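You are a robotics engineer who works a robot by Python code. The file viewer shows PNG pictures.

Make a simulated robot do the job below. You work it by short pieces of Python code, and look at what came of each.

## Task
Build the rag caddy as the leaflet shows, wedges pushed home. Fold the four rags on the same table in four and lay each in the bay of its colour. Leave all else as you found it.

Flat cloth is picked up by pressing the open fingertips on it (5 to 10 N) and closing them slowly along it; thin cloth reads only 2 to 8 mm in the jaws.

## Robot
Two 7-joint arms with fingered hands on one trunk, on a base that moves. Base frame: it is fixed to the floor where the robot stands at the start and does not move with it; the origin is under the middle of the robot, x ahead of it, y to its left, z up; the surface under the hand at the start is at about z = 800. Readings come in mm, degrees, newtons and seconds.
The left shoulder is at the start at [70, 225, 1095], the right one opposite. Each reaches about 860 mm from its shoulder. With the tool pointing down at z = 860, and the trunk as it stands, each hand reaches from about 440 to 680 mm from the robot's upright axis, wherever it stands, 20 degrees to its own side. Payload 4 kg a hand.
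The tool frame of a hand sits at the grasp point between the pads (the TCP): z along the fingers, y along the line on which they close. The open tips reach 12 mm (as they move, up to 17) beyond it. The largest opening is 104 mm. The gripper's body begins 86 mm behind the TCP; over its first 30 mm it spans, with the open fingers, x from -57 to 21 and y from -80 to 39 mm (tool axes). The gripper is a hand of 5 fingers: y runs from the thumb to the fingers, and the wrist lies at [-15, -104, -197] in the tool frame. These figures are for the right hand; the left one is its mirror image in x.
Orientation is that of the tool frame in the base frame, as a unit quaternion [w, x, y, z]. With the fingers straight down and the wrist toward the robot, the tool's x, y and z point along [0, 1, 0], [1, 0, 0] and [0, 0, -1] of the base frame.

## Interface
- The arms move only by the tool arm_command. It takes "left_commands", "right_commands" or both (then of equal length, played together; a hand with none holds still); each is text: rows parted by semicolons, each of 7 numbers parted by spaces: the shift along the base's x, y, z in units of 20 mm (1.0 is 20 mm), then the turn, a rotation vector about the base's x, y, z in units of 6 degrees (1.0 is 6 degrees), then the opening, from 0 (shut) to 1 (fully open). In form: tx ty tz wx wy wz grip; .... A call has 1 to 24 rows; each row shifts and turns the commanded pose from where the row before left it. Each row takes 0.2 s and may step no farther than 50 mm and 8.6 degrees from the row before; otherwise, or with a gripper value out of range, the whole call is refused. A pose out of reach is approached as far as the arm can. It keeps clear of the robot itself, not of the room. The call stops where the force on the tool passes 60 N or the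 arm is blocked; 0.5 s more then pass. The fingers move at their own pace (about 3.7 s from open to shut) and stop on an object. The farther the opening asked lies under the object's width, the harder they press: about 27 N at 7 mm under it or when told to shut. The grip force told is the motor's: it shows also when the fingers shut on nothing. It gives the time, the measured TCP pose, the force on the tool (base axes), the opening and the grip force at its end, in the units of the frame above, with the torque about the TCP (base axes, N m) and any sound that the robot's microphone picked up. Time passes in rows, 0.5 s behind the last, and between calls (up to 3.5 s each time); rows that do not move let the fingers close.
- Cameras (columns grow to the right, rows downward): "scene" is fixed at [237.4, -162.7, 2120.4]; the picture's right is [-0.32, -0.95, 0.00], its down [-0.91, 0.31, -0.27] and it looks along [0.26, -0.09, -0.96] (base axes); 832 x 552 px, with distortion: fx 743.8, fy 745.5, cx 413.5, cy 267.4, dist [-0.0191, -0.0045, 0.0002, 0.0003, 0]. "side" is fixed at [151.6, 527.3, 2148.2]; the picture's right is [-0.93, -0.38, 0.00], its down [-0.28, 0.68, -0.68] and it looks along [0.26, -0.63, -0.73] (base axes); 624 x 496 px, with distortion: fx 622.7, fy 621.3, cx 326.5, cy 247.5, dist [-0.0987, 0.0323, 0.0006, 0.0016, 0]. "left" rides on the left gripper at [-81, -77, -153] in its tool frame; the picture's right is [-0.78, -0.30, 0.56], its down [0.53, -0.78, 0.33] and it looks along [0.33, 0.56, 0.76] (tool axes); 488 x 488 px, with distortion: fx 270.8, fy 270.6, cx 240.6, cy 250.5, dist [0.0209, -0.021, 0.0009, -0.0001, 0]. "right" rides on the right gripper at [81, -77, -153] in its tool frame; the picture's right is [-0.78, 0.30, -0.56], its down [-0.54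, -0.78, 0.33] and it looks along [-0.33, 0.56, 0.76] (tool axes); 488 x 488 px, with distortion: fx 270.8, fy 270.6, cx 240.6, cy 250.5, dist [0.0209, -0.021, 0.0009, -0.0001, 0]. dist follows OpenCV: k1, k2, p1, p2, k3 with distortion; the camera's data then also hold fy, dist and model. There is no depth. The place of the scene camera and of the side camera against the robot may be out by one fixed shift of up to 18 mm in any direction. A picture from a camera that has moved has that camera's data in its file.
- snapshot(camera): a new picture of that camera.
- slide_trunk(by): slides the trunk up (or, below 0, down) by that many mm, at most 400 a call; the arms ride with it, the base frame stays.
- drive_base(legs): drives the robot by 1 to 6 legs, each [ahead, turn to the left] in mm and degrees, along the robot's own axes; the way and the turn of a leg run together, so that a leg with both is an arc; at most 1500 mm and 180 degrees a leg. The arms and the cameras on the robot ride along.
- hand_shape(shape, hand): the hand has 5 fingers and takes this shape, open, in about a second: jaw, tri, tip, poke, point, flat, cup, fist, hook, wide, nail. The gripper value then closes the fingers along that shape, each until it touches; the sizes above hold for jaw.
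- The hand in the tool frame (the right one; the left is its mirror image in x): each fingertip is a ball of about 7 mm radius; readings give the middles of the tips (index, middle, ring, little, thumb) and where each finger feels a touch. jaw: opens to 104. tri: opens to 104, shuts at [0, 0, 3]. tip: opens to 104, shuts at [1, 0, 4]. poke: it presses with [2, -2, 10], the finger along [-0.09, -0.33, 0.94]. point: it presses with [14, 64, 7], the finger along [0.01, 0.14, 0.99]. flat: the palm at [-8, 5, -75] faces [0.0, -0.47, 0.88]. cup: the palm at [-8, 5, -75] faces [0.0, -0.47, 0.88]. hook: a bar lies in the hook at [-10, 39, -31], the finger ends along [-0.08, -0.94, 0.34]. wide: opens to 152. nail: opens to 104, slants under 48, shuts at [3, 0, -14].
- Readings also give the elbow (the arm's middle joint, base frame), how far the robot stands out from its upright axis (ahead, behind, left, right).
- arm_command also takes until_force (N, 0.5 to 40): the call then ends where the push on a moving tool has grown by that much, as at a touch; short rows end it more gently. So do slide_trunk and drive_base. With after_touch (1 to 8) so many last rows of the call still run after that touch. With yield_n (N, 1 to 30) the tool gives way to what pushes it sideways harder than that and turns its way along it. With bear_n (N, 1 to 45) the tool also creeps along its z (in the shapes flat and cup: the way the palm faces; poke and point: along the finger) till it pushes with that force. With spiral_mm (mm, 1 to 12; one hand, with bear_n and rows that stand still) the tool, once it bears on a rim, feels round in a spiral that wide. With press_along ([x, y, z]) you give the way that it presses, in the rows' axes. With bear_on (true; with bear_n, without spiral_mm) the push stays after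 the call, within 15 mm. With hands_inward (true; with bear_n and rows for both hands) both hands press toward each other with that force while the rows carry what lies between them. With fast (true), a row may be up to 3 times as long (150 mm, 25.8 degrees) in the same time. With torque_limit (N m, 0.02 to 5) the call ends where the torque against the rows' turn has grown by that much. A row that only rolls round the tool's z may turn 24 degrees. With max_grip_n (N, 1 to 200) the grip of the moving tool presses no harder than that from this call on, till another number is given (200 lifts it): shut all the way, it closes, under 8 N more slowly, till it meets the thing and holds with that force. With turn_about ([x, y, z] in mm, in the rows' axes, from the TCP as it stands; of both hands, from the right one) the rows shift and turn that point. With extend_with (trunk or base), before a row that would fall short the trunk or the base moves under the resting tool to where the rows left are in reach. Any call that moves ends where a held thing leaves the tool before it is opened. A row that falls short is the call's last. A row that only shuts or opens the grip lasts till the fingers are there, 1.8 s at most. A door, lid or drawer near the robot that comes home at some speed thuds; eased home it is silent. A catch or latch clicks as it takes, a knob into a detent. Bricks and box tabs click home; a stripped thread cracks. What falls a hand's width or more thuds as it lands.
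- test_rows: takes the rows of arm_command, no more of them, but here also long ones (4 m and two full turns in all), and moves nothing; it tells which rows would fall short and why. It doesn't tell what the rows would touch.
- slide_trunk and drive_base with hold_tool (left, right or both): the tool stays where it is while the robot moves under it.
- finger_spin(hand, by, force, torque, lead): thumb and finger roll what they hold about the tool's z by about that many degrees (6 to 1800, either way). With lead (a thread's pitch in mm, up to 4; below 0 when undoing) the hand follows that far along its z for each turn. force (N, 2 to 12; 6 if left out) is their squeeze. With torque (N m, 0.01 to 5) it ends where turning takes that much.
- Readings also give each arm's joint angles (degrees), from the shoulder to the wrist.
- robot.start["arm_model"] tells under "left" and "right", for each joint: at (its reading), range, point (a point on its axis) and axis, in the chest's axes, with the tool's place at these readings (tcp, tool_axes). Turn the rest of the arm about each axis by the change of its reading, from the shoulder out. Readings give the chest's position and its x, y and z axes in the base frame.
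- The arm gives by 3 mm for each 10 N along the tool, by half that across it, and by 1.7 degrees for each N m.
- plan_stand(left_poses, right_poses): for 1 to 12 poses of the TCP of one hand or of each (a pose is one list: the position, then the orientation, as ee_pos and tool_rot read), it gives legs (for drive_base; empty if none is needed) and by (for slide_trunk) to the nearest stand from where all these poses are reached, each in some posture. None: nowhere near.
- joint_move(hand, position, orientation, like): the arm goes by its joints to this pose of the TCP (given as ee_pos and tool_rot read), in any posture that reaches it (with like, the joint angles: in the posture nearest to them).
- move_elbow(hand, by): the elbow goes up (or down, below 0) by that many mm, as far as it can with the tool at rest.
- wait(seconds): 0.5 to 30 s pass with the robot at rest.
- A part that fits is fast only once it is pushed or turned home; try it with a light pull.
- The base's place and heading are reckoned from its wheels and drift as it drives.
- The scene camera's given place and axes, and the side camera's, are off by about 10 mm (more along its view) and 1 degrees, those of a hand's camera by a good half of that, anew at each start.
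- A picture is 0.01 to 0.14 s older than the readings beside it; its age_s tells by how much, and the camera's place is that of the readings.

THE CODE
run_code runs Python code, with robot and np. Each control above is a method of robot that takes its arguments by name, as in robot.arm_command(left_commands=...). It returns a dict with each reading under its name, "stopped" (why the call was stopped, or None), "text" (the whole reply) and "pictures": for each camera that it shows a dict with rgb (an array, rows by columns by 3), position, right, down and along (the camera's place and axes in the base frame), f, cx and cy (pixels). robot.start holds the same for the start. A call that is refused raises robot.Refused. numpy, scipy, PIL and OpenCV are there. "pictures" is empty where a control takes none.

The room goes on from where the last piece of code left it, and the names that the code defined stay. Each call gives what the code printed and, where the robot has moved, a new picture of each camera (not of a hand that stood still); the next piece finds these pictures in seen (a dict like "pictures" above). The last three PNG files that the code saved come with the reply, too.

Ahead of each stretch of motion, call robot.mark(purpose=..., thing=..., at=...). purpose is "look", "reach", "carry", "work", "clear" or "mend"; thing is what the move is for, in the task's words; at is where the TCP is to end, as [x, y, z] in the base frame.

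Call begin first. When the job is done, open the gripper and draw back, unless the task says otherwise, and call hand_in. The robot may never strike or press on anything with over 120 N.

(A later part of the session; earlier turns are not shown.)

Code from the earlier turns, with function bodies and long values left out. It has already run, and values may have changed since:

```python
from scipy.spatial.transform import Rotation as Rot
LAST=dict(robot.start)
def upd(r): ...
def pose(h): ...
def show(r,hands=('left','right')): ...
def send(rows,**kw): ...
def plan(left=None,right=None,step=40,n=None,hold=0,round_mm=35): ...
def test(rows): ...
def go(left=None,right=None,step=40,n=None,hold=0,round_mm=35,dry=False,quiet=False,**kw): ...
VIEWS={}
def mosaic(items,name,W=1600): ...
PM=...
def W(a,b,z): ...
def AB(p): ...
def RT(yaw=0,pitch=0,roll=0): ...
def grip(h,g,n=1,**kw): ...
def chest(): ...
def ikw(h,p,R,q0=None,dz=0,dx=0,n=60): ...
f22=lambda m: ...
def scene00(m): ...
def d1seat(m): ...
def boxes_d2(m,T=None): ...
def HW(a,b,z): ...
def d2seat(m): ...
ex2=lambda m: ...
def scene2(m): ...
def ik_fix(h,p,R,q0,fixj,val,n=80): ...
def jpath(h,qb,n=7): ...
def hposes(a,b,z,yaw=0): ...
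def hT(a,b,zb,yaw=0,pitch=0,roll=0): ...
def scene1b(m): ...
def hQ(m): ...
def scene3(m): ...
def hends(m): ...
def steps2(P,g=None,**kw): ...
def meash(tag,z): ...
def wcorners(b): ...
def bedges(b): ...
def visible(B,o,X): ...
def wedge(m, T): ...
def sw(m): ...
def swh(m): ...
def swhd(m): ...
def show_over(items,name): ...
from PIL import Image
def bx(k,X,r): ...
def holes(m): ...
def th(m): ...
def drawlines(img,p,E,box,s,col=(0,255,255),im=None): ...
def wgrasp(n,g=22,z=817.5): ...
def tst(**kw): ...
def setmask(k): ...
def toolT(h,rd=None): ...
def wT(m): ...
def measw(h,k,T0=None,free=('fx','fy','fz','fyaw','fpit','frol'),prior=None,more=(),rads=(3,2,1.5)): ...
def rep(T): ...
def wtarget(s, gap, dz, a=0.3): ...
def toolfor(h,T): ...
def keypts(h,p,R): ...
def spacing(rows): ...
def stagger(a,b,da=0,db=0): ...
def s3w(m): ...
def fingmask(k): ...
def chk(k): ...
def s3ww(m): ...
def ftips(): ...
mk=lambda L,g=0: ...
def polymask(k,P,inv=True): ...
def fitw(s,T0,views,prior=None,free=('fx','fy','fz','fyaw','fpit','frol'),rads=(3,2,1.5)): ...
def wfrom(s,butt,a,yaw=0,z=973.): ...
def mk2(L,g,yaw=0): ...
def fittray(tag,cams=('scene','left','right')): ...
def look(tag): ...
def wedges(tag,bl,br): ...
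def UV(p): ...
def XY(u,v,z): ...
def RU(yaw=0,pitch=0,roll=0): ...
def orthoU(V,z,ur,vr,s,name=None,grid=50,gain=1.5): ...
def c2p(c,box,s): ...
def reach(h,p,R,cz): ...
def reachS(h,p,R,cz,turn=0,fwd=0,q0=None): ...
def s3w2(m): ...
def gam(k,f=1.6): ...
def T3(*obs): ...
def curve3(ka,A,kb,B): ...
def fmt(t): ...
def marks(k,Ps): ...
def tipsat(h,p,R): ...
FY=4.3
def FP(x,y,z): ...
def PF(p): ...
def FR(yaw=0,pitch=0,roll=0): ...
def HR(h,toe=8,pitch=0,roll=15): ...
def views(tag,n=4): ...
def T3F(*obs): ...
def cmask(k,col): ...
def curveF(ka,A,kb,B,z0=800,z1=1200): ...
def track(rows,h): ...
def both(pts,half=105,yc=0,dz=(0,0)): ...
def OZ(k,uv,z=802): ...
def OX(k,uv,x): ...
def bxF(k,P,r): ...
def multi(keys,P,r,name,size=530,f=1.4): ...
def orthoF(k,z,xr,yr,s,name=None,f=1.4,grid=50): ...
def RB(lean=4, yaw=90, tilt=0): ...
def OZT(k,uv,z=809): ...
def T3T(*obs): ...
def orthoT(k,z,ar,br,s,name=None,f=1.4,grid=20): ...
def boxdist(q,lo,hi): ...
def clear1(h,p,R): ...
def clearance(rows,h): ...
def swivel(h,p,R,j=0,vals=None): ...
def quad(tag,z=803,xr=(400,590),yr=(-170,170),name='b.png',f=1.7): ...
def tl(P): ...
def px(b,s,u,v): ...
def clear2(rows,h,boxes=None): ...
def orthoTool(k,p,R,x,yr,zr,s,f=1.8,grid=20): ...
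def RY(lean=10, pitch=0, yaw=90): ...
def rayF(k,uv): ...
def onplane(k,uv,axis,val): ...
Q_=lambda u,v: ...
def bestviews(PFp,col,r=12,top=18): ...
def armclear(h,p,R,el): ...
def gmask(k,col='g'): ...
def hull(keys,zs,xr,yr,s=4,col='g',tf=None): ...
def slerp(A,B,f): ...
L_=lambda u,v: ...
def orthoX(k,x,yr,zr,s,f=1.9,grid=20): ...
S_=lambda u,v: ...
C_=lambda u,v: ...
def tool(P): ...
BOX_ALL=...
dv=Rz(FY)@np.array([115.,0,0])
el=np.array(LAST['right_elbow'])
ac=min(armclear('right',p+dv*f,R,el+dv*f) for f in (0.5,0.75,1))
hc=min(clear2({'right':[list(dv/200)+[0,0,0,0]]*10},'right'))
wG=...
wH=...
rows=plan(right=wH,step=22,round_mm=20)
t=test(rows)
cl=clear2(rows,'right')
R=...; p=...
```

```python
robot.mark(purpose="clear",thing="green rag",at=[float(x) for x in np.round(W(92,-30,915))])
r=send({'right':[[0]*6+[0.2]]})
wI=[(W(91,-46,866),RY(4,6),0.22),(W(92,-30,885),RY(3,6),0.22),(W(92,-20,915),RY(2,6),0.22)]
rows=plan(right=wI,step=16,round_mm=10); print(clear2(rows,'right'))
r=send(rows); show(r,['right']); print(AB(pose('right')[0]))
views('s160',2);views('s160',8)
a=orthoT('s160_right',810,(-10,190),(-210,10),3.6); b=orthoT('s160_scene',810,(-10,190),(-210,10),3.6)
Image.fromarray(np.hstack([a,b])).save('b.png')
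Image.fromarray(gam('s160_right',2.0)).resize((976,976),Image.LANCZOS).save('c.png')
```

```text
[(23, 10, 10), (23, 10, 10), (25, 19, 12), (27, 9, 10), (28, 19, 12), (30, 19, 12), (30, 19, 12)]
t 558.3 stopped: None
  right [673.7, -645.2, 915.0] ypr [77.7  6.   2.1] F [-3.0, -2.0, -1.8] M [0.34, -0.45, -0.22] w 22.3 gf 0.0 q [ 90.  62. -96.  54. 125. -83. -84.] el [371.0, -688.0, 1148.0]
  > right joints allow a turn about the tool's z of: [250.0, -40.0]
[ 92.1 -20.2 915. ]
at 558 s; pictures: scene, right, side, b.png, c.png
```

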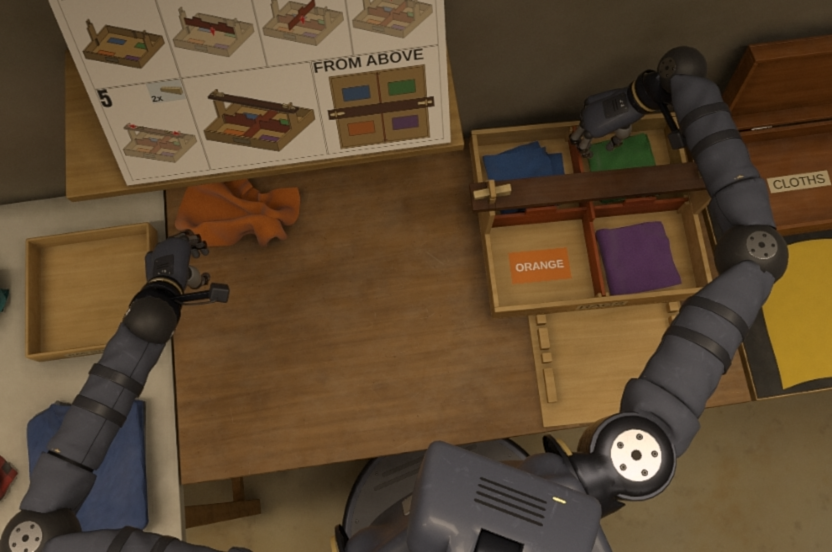

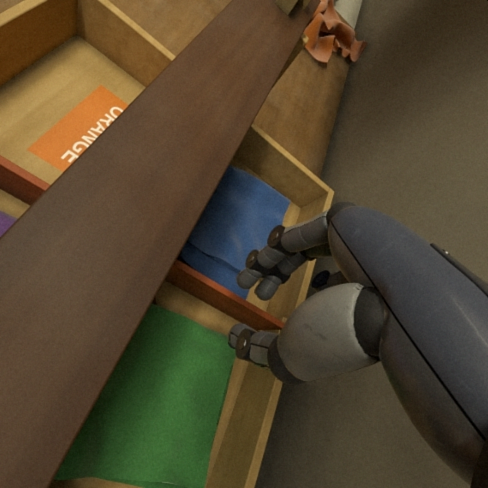

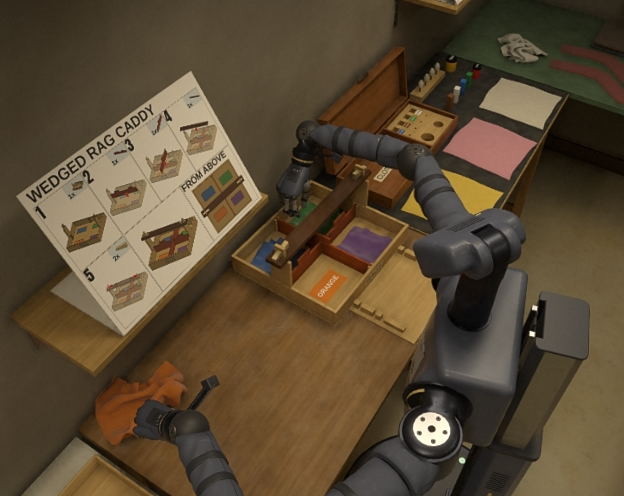

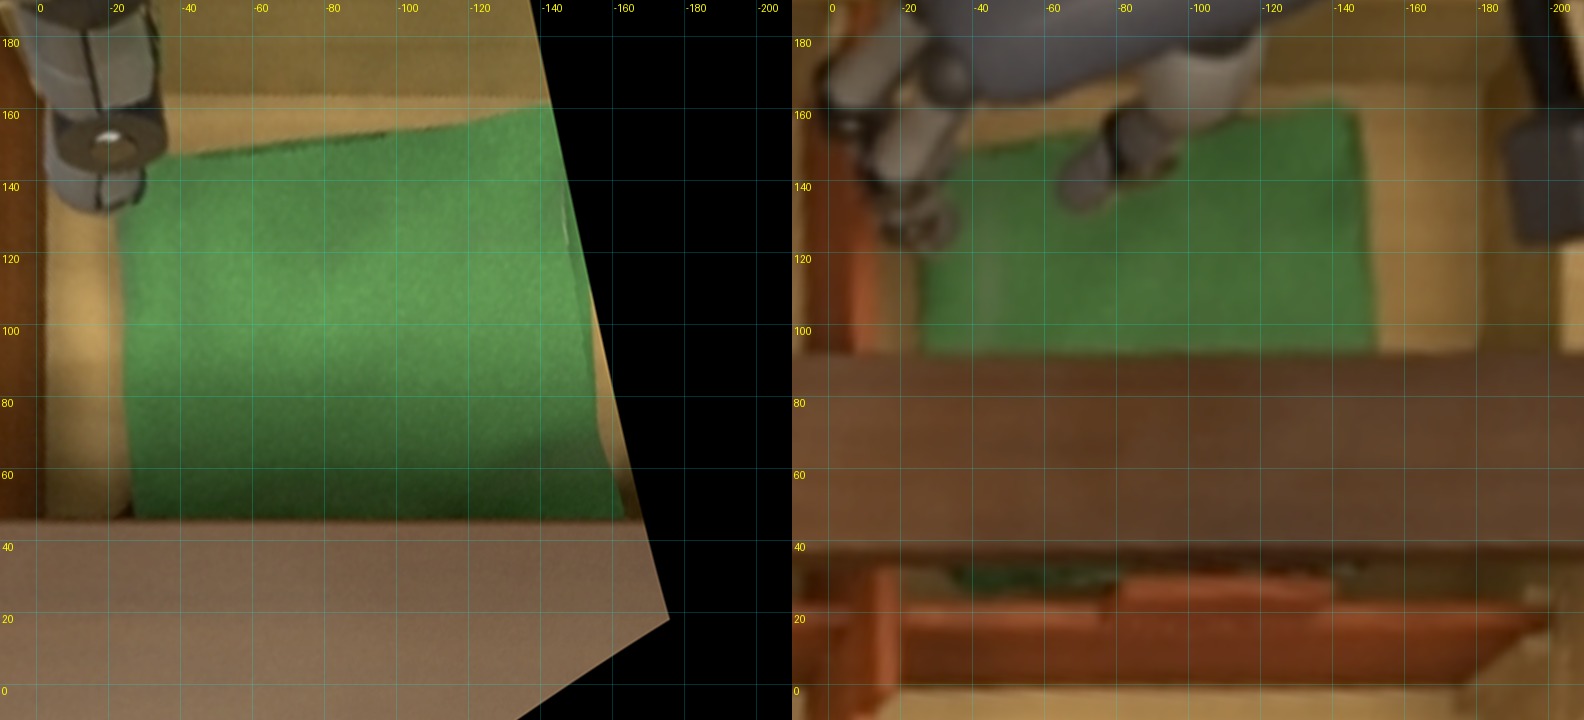

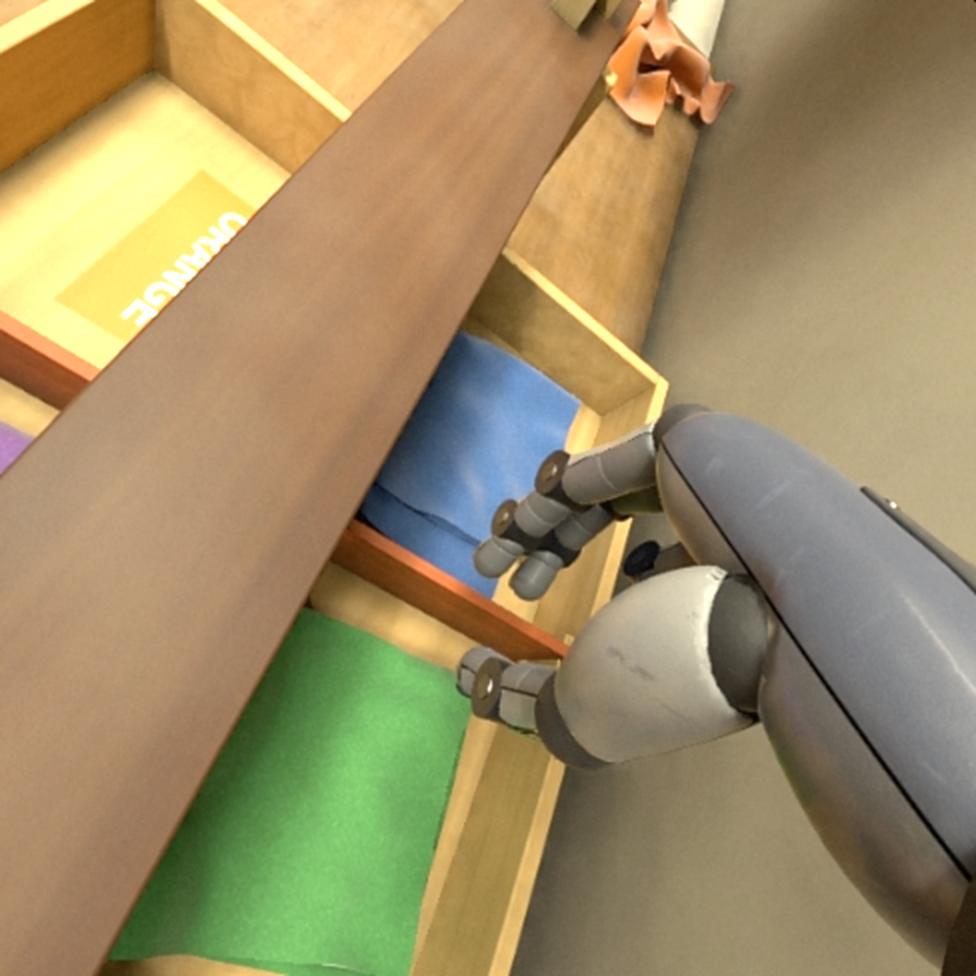

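```python
Po=(825,150,820)
multi(['s157_left','s153_left','s153_right','s157_right','s149_right','s160_side'],Po,150,'a.png',size=530,f=1.7)
multi(['s145_left','s146_left','s140_right','s131_right','s160_scene','s141_right'],Po,150,'b.png',size=530,f=1.7)
```

```text
s157_left (178, 105, 433, 360) 2.08
s153_left (-37, -36, 205, 206) 2.19
s153_right (36, -15, 238, 186) 2.62
s157_right (186, 100, 346, 260) 3.31
s149_right (65, 109, 211, 255) 3.63
s160_side (90, 338, 209, 457) 4.45
s145_left (63, 81, 244, 261) 2.93
s146_left (33, 96, 198, 262) 3.21
s140_right (262, -40, 399, 97) 3.87
s131_right (277, 300, 444, 467) 3.17
s160_scene (165, 136, 320, 291) 3.42
s141_right (236, -4, 369, 127) 3.98
at 558 s; pictures: a.png, b.png
```

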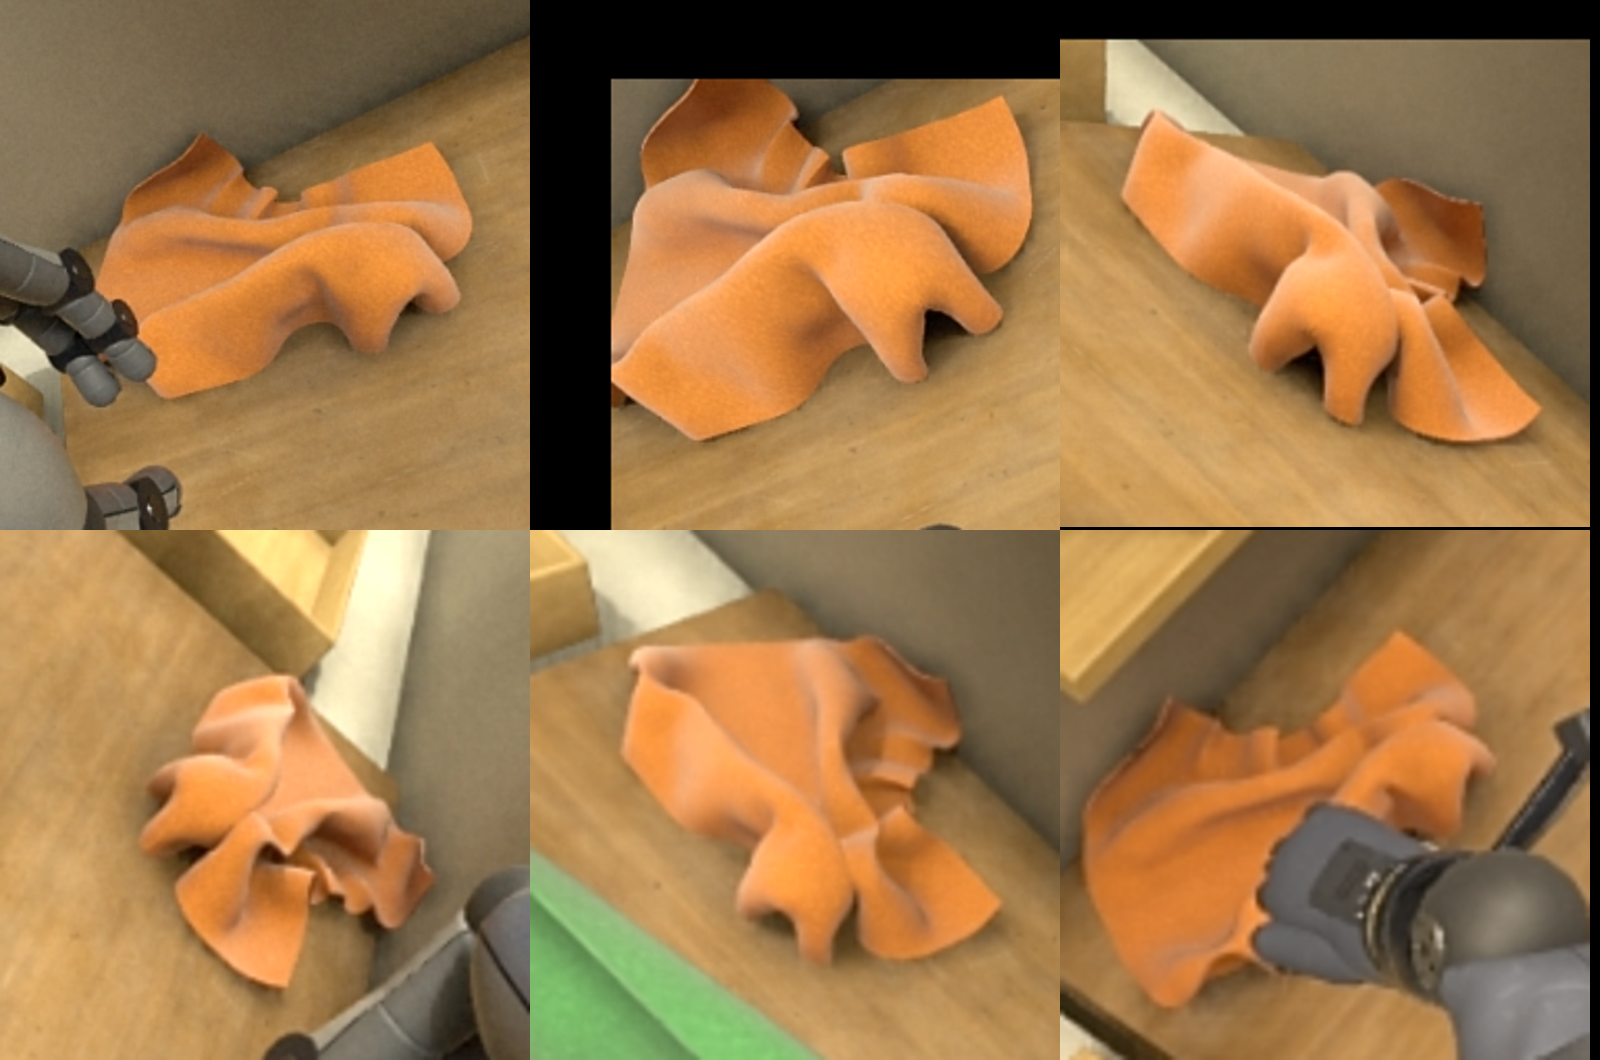

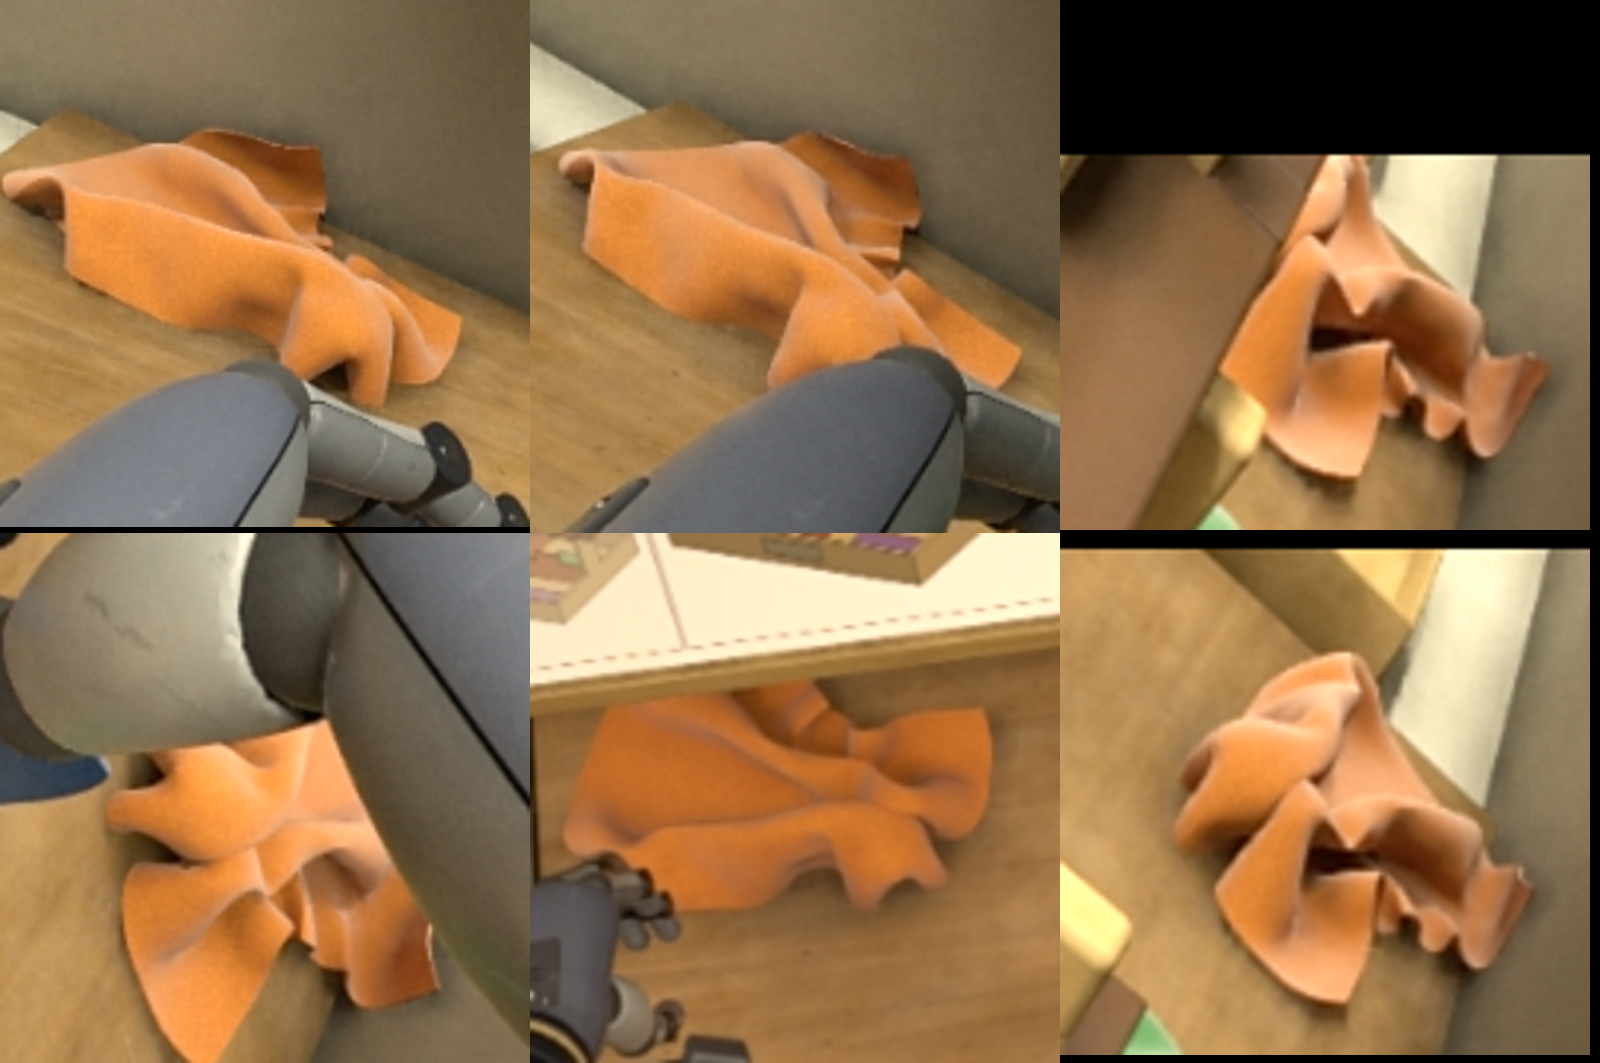

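```python
A1=lambda u,v:('s157_left',px((178,105),2.08,u,v)); A2=lambda u,v:('s153_left',px((-37,-36),2.19,u-530,v)); A3=lambda u,v:('s153_right',px((36,-15),2.62,u-1060,v))
A4=lambda u,v:('s157_right',px((186,100),3.31,u,v-530)); A5=lambda u,v:('s149_right',px((65,109),3.63,u-530,v-530)); A6=lambda u,v:('s160_side',px((90,338),4.45,u-1060,v-530))
B1=lambda u,v:('s145_left',px((63,81),2.93,u,v)); B5=lambda u,v:('s160_scene',px((165,136),3.42,u-530,v-533)); B3=lambda u,v:('s140_right',px((262,-40),3.87,u-1060,v))
print('A',T3F(A1(432,143),A2(1002,97),A3(1540,410),A4(286,989),A5(1000,905),A6(1400,632),B1(462,316)))
print('A back edge peak',T3F(A2(845,150),A3(1445,297),A4(310,870),A5(900,806),B1(352,257)))
print('wall corner',T3F(A1(203,133),A3(1483,204),A5(945,680),A6(1170,698),B1(322,148)))
print('front-left',T3F(A1(165,398),A2(700,440),A3(1123,197),A5(623,752),B1(67,273)))
print('front-left crest',T3F(A2(615,365),A3(1157,112),B1(65,183)))
print('prong1',T3F(A1(372,352),A2(912,381),A3(1262,370),A5(745,915)),'prong2',T3F(A1(452,308),A2(990,330),A3(1348,423),A5(820,963)))
print('A front edge',T3F(A2(985,273),A3(1392,410),A4(177,888),A5(862,940)))
a=orthoF('s160_scene',810,(740,900),(0,200),4,grid=20,f=1.8); b=orthoF('s157_left',810,(740,900),(0,200),4,grid=20,f=1.8)
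Image.fromarray(np.hstack([a,b])).save('b.png')
```

```text
A (array([840.1,  36.5, 813.1]), [1.2, 0.2, 0.4, 1.5, 0.9, 1.7, 1.1])
A back edge peak (array([848.8, 105.8, 827.5]), [0.7, 2.9, 1.7, 1.9, 1.6])
wall corner (array([925.2, 129.7, 845.7]), [1.1, 1.1, 2.3, 2.7, 2.5])
front-left (array([803. , 237.4, 802. ]), [0.4, 1.4, 0.5, 1.6, 0.4])
front-left crest (array([830. , 242.6, 830.9]), [3.7, 2.1, 1.8])
prong1 (array([762.9, 135.5, 796.8]), [1.2, 1.6, 1.7, 1.1]) prong2 (array([760.4,  92.9, 798.5]), [2.2, 3.1, 2.4, 1.4])
A front edge (array([785.8,  84.1, 797.9]), [0.1, 3.0, 3.3, 0.3])
at 558 s; pictures: b.png
```

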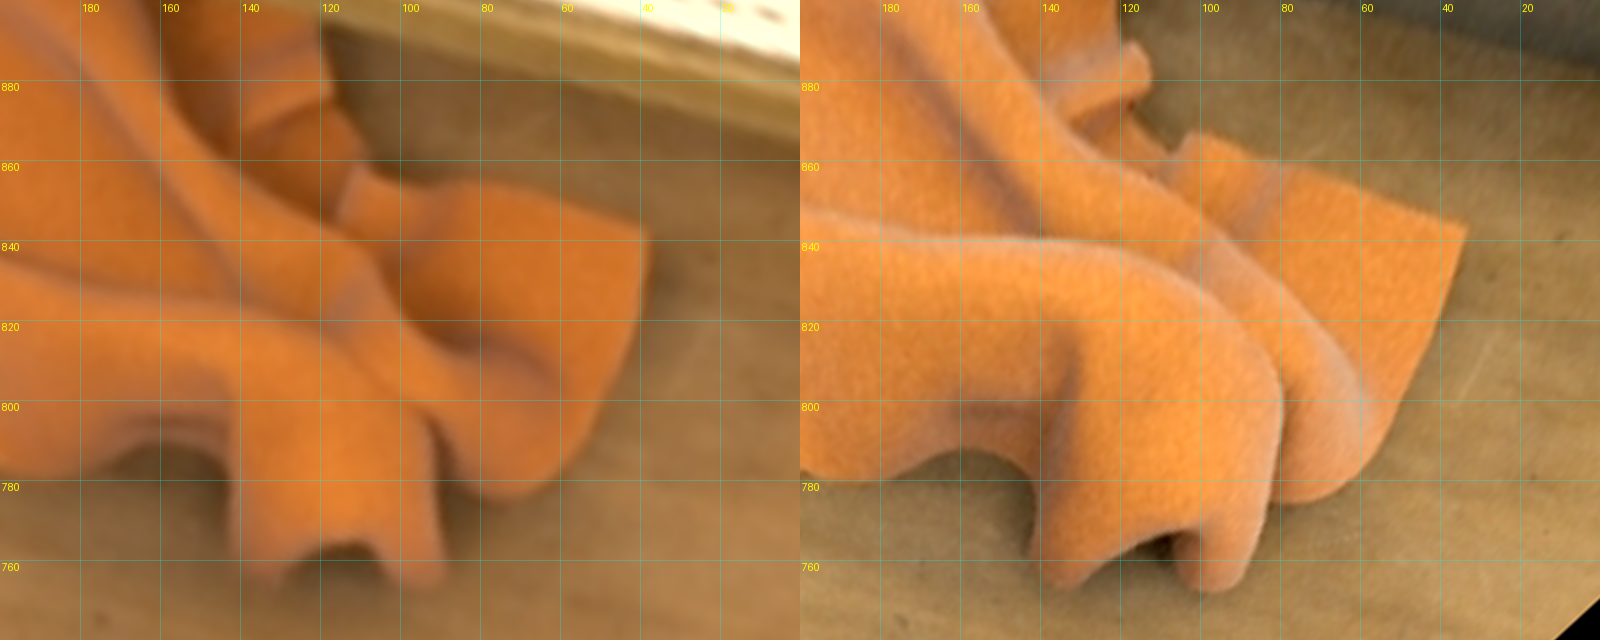

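```python
import inspect
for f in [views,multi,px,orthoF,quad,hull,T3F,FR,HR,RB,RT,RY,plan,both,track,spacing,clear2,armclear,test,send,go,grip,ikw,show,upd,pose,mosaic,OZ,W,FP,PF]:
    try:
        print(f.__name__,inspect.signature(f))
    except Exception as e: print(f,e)
views('s161',2)
show()
```

```text
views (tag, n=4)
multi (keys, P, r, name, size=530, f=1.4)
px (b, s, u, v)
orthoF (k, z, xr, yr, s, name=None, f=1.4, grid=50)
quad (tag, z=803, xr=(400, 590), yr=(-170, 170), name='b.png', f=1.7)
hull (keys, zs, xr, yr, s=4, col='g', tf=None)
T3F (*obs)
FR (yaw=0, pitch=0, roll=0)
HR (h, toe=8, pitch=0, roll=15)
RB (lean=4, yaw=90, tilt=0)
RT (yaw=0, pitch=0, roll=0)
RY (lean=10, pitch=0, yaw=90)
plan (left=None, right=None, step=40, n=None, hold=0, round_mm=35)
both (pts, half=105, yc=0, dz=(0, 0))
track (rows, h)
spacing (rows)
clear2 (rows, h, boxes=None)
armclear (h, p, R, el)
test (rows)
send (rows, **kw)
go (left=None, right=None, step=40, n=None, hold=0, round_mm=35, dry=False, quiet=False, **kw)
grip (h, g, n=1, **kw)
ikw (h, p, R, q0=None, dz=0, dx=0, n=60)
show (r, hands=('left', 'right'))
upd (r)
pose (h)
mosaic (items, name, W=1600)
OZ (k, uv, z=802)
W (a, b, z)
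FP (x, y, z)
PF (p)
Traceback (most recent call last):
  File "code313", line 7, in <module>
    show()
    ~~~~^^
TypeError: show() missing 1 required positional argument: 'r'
at 558 s; pictures: none, as the robot has not moved
```

```python
from PIL import Image
Image.fromarray(VIEWS['s161_scene']['rgb'].astype(np.uint8)).save('a.png')
Image.fromarray(VIEWS['s161_side']['rgb'].astype(np.uint8)).save('b.png')
print([k for k in VIEWS if k.startswith('s161')])
```

```text
['s161_scene', 's161_side', 's161_left', 's161_right']
at 558 s; pictures: a.png, b.png
```

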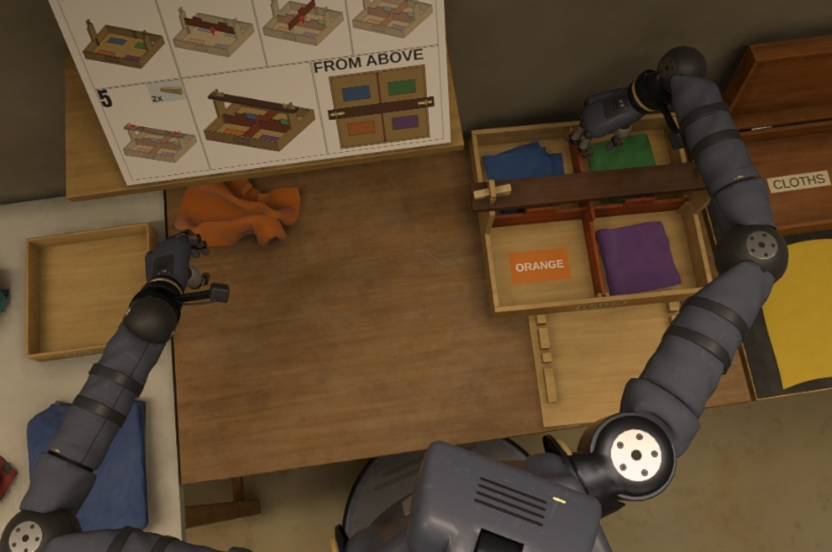

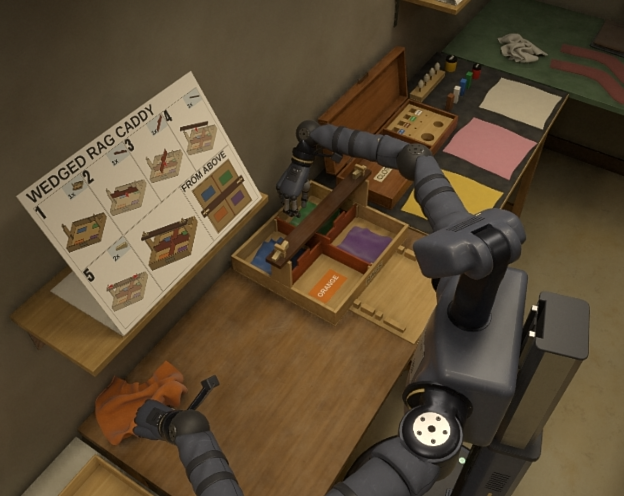

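```python
multi(['s161_scene','s161_side','s161_left'],[830,140,815],130,'a.png',size=530,f=1.7)
multi(['s161_scene','s161_side','s161_left'],[830,55,812],55,'b.png',size=530,f=1.7)
Image.fromarray(gam('s161_left',1.6)).resize((976,976),Image.LANCZOS).save('c.png')
```

```text
s161_scene (180, 143, 314, 277) 3.96
s161_side (98, 344, 201, 446) 5.15
s161_left (204, 120, 419, 336) 2.47
s161_scene (262, 166, 318, 223) 9.46
s161_side (145, 345, 187, 388) 12.62
s161_left (334, 145, 418, 229) 6.31
at 558 s; pictures: a.png, b.png, c.png
```

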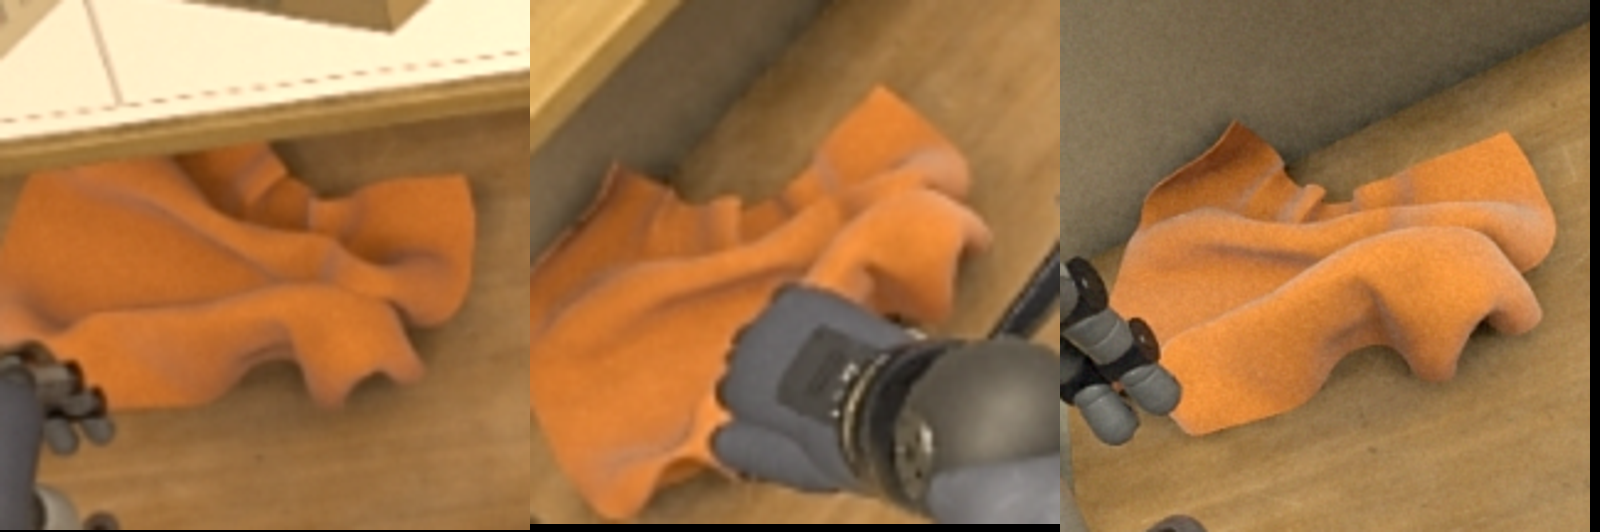

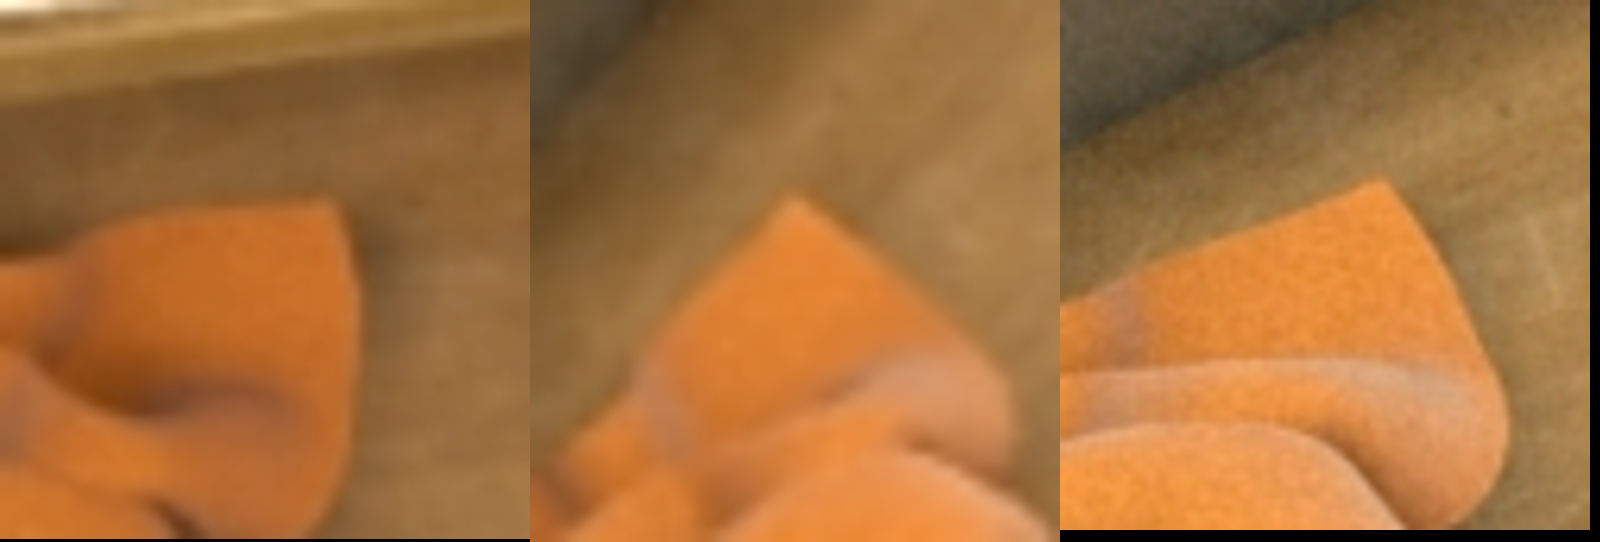

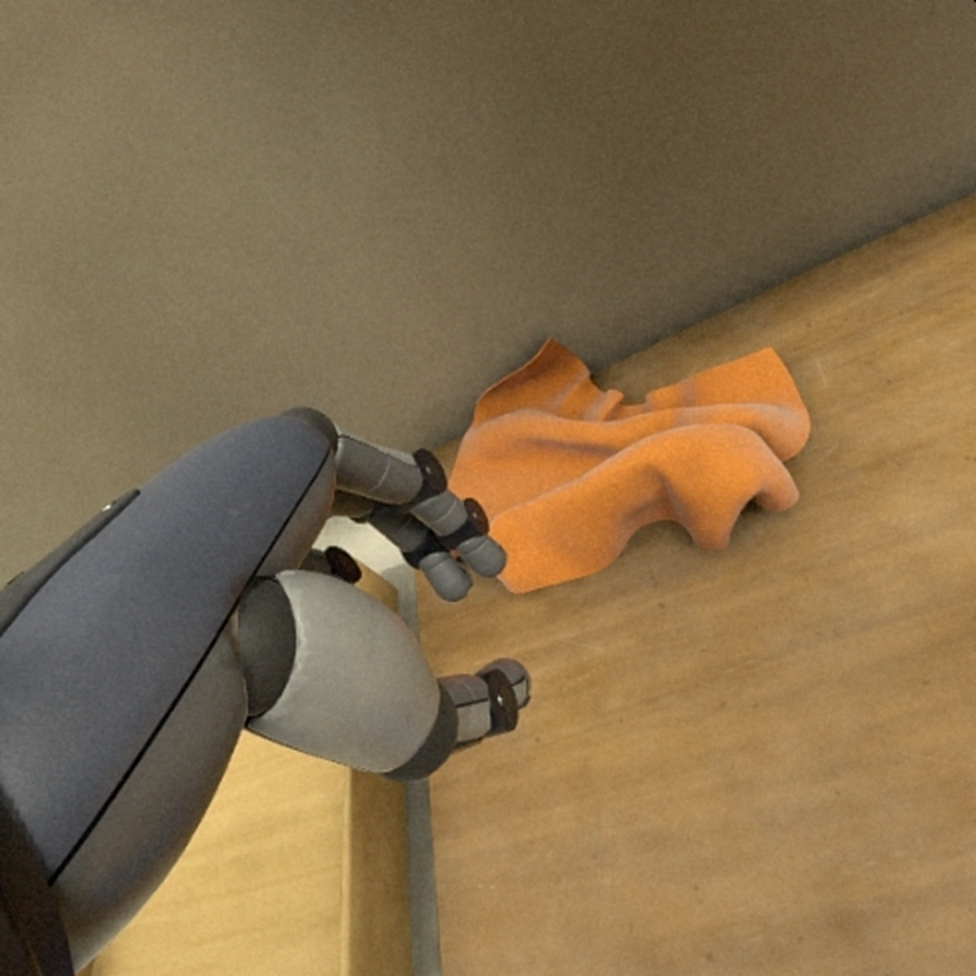

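```python
print('W pts in F', PF(W(92,-20,915)).round(), PF(W(92,190,928)).round(), PF(W(90,275,925)).round(), 'tyaw',PM['tyaw'],'FY',FY)
print('A in AB',AB(FP(840,36.5,813)).round())
print(BOX_ALL)
for k in ['right_elbow','left_elbow','right_joints','left_joints','chest_pos','base_pos']:
    print(k,LAST.get(k))
print([k for k in LAST])
wr=[(W(92,15,930),RY(2,5,88),0.22),(W(92,190,930),RY(0,3,78),0.22),(FP(815,-20,920),FR(70),0.24),(FP(828,42,868),FR(69),0.24)]
rows=plan(right=wr,step=40)
print(len(rows['right']),test(rows)); print(clear2(rows,'right')); print(spacing(rows))
```

```text
W pts in F [ 660. -486.  915.] [ 720. -285.  928.] [ 743. -203.  925.] tyaw -12.391220004479468 FY 4.3
A in AB [114. 532. 813.]
[([-24, -225, 959], [24, 225, 973]), ([-16, 158, 973], [16, 222, 1002]), ([-16, -222, 973], [16, -158, 1002]), ([-30, 186, 800], [30, 195, 959]), ([-30, -195, 800], [30, -186, 959]), ([-4, -186, 800], [4, 186, 880]), ([-175, -195, 800], [-166, 195, 859]), ([166, -195, 800], [175, 195, 859]), ([-175, 186, 800], [175, 195, 859]), ([-175, -195, 800], [175, -186, 859]), ([-166, -4, 800], [166, 4, 859]), ([-28, 254, 1213], [230, 1000, 1700]), ([190, -1000, 700], [300, 1000, 1700]), ([115, -900, 800], [260, -258, 1150]), ([-100, -900, 700], [130, -262, 850])]
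right_elbow [371.0, -688.0, 1148.0]
left_elbow [311.0, 316.0, 1140.0]
right_joints None
left_joints None
chest_pos None
base_pos None
['stopped', 'text', 'time', 'left_ee_pos', 'left_tool_rot', 'left_force', 'left_moment', 'left_width', 'left_finger_force', 'left_shape', 'left_fingertips', 'left_joint angles', 'left_elbow', 'right_ee_pos', 'right_tool_rot', 'right_force', 'right_moment', 'right_width', 'right_finger_force', 'right_shape', 'right_fingertips', 'right_joint angles', 'right_elbow', 'trunk travel left (down, up)', 'robot x, y, heading', 'stands out', 'chest position', 'chest axes', 'pictures', 'arm_model', "left joints allow a turn about the tool's z of", "right joints allow a turn about the tool's z of", 'right_touch', 'stopped in row 4 (right hand)', 'left_mean force', 'right_mean force', 'left_touch', 'stopped in row 9 (right hand)']
16 right hand would fall short: row 16 (row 16: the arm is stretched; short by 16.0 mm and 0.0 degrees; no clear posture reaches the last pose from here; it does with the base 100.0 mm ahead and 0.0 to the left; it does with the tool turned by [14.0, -26.0, 0.0] degrees about the base axes; with extend_with the robot looks for a place from which the rows are in reach)
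right fingertips at the last pose, as now bent (base frame): [[798.0, -86.0, 864.0], [816.0, -90.0, 864.0], [824.0, -119.0, 923.0], [834.0, -123.0, 930.0], [796.0, -125.0, 865.0]]
[(32, 19, 12), (33, 15, 12), (34, 15, 12), (35, 15, 12), (36, 15, 12), (36, 15, 12), (34, 15, 12), (32, 15, 12), (30, 15, 12), (28, 15, 12), (26, 15, 12), (24, 15, 12), (23, 15, 12), (24, 15, 12), (26, 15, 12), (28, 15, 12)]
[668, 634, 600, 567, 533, 499, 465, 432, 400, 368, 337, 305, 273, 248, 230, 222]
at 558 s; pictures: scene, side
```

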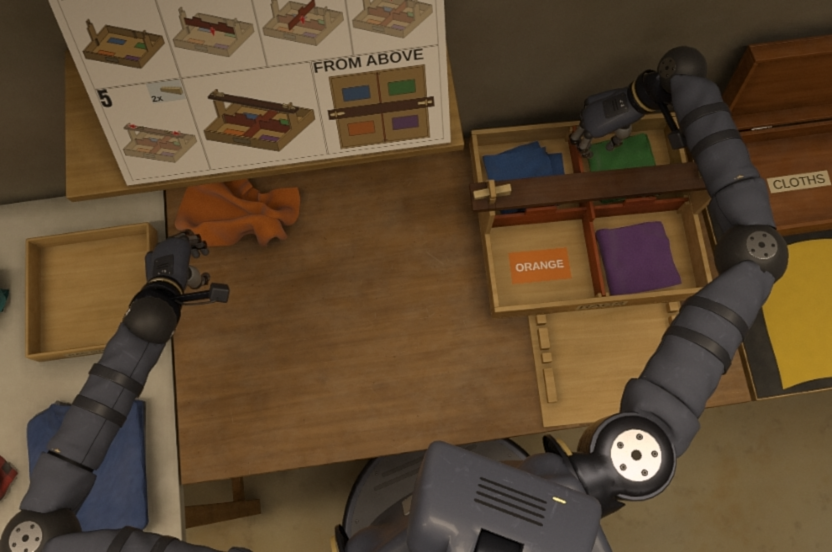

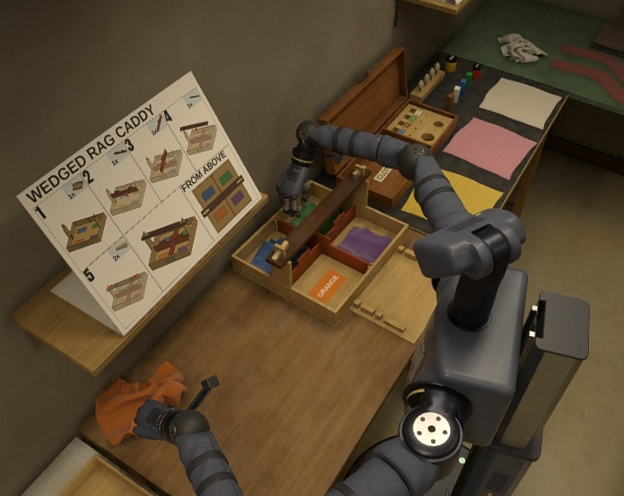

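```python
print(LAST['chest position'],LAST['trunk travel left (down, up)'])
sh=np.array(LAST['chest position'])
for yaw,pi,ro in [(69,0,0),(69,-25,0),(69,-30,0),(69,-30,-8),(60,-30,0),(55,-30,0),(69,-35,0),(50,-25,0)]:
    R=FR(yaw,pi,ro); p=FP(830,52,815)
    wr=[(W(92,15,930),RY(2,5,88),0.22),(W(92,190,930),RY(0,3,78),0.22),(FP(795,-60,900),FR(yaw,pi*0.7,ro),0.24),(p,R,0.24)]
    rows=plan(right=wr,step=40)
    t=test(rows)
    print(yaw,pi,ro,t[:200].replace('\n',' '))
```

```text
[92.6, -200.1, 1150.1] [-645.0, 295.0]
69 0 0 right hand would fall short: row 16, 17 (row 16: the arm is stretched; short by 19.0 mm and 0.0 degrees; no clear posture reaches the last pose from here; it does with the base 100.0 mm ahead and 0.0 
69 -25 0 every row is in reach right fingertips at the last pose, as now bent (base frame): [[799.0, -76.0, 819.0], [817.0, -80.0, 819.0], [818.0, -131.0, 862.0], [827.0, -138.0, 868.0], [798.0, -112.0, 804.0]
69 -30 0 every row is in reach right fingertips at the last pose, as now bent (base frame): [[799.0, -76.0, 820.0], [817.0, -80.0, 821.0], [817.0, -135.0, 859.0], [826.0, -142.0, 865.0], [798.0, -111.0, 802.0]
69 -30 -8 every row is in reach right fingertips at the last pose, as now bent (base frame): [[800.0, -75.0, 819.0], [817.0, -81.0, 822.0], [809.0, -134.0, 862.0], [817.0, -141.0, 869.0], [799.0, -111.0, 802.0]
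60 -30 0 every row is in reach right fingertips at the last pose, as now bent (base frame): [[802.0, -76.0, 820.0], [819.0, -83.0, 821.0], [811.0, -136.0, 859.0], [819.0, -145.0, 865.0], [796.0, -110.0, 802.0]
55 -30 0 every row is in reach right fingertips at the last pose, as now bent (base frame): [[804.0, -76.0, 820.0], [820.0, -84.0, 821.0], [807.0, -137.0, 859.0], [814.0, -146.0, 865.0], [795.0, -109.0, 802.0]
69 -35 0 every row is in reach right fingertips at the last pose, as now bent (base frame): [[799.0, -76.0, 822.0], [816.0, -81.0, 823.0], [816.0, -138.0, 856.0], [825.0, -146.0, 861.0], [798.0, -109.0, 801.0]
50 -25 0 every row is in reach right fingertips at the last pose, as now bent (base frame): [[806.0, -75.0, 819.0], [821.0, -85.0, 819.0], [806.0, -134.0, 862.0], [812.0, -143.0, 868.0], [793.0, -109.0, 804.0]
at 558 s; pictures: scene, side
```

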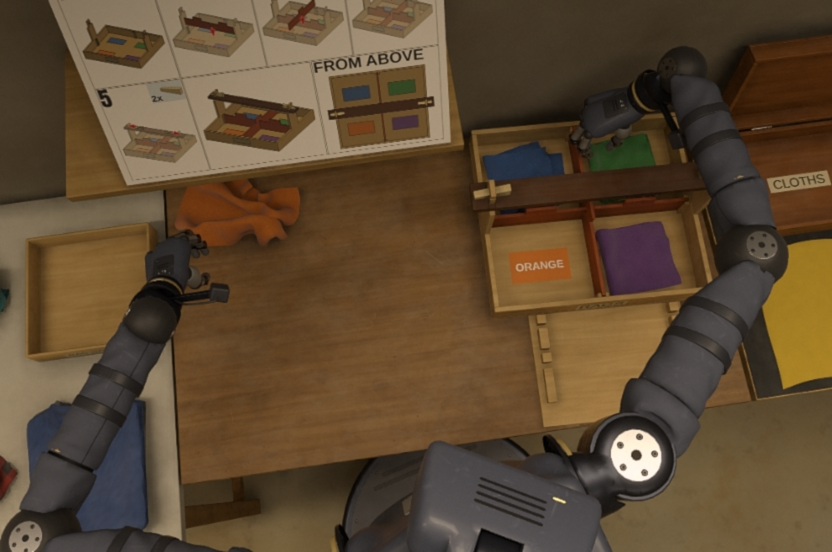

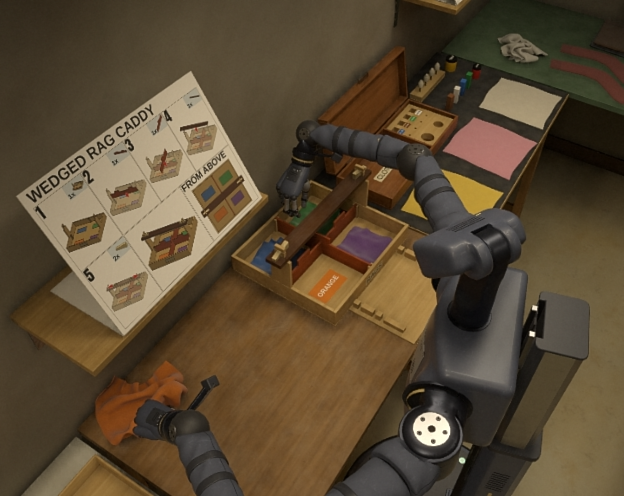

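```python
def armtrack(rows,h):
    p,R=pose(h); q=LAST[h+'_joint angles']; out=[]
    for r_ in rows[h]:
        p=p+np.array(r_[:3])*20; R=Rot.from_rotvec(np.radians(np.array(r_[3:6])*6)).as_matrix()@R
        q,e,a,mg,el=ikw(h,p,R,q)
        out.append((armclear(h,p,R,el)[0],int(e)))
    return out,PF(el).round(),np.round(q)
def swivel(h,p,R):
    c,C=chest(); am=robot.start['arm_model'][h]
    return am
am=robot.start['arm_model']['right']; print(am.keys() if isinstance(am,dict) else type(am))
for yaw,pi,ro in [(69,-25,0),(75,-22,0),(75,-20,-8),(80,-20,-12),(69,-15,-10),(60,-25,0)]:
    R=FR(yaw,pi,ro); p=FP(830,52,815)
    wr=[(W(92,15,930),RY(2,5,88),0.22),(W(92,200,932),RY(0,3,78),0.22),(FP(795,-60,930),FR(yaw,pi*0.3,ro),0.24),(FP(822,30,870),R,0.24),(p,R,0.24)]
    rows=plan(right=wr,step=40)
    print(yaw,pi,ro,test(rows)[:60].replace('\n',' '),armtrack(rows,'right'))
    wrist=p+R@np.array([-15,-104,-197]); print('   wrist',PF(wrist).round(),AB(wrist).round())
print('elbow now F',PF(np.array(LAST['right_elbow'])).round(), ikw('right',*pose('right'))[4].round())
```

```text
dict_keys(['at', 'range', 'point', 'axis', 'slides', 'tcp', 'tool_axes'])
69 -25 0 every row is in reach right fingertips at the last pose, as  ([(29, 0), (33, 0), (38, 0), (43, 0), (49, 0), (54, 0), (52, 0), (49, 0), (46, 0), (43, 0), (37, 0), (30, 0), (2, 0), (-21, 0), (-15, 0), (0, 0), (14, 0)], array([ 486., -190., 1021.]), array([ 64.,  -4., -38.,  19.,  96., -53., -82.]))
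   wrist [ 780. -119.  950.] [102. 366. 950.]
75 -22 0 right hand would fall short: row 16, 17 (row 16: the arm is  ([(29, 0), (33, 0), (38, 0), (43, 0), (49, 0), (54, 0), (50, 0), (45, 0), (40, 0), (35, 0), (29, 0), (24, 0), (11, 0), (-7, 0), (3, 0), (22, 6), (21, 16)], array([ 495., -161., 1058.]), array([ 71.,  -9., -37.,   4.,  96., -60., -91.]))
   wrist [ 800. -116.  959.] [120. 375. 959.]
75 -20 -8 every row is in reach right fingertips at the last pose, as  ([(29, 0), (33, 0), (38, 0), (43, 0), (49, 0), (54, 0), (54, 0), (54, 0), (52, 0), (44, 0), (40, 0), (33, 0), (9, 0), (-12, 0), (-10, 0), (5, 0), (15, 0)], array([ 485., -203., 1015.]), array([ 63.,  -1., -48.,  28.,  94., -50., -78.]))
   wrist [ 775. -104.  965.] [ 93. 379. 965.]
80 -20 -12 every row is in reach right fingertips at the last pose, as  ([(29, 0), (33, 0), (38, 0), (43, 0), (49, 0), (54, 0), (55, 0), (56, 0), (53, 0), (45, 0), (38, 0), (31, 0), (7, 0), (-13, 0), (-11, 0), (4, 0), (14, 0)], array([ 484., -202., 1015.]), array([ 63.,  -1., -46.,  27.,  94., -51., -84.]))
   wrist [ 776. -106.  963.] [ 93. 378. 963.]
69 -15 -10 every row is in reach right fingertips at the last pose, as  ([(29, 0), (33, 0), (38, 0), (43, 0), (49, 0), (54, 0), (57, 0), (60, 0), (49, 0), (41, 0), (44, 0), (38, 0), (17, 0), (0, 0), (-3, 0), (7, 0), (15, 0)], array([ 484., -226., 1011.]), array([ 63.,   3., -59.,  40.,  86., -42., -57.]))
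   wrist [758. -82. 978.] [ 69. 395. 978.]
60 -25 0 every row is in reach right fingertips at the last pose, as  ([(29, 0), (33, 0), (38, 0), (43, 0), (49, 0), (54, 0), (55, 0), (55, 0), (55, 0), (47, 0), (38, 0), (30, 0), (3, 0), (-25, 0), (-15, 0), (-9, 0), (0, 0)], array([ 470., -230.,  985.]), array([ 58.,   4., -48.,  40.,  91., -41., -60.]))
   wrist [ 754. -109.  950.] [ 74. 368. 950.]
elbow now F [ 355. -506. 1148.] [ 370. -687. 1121.]
at 558 s; pictures: scene, side
```

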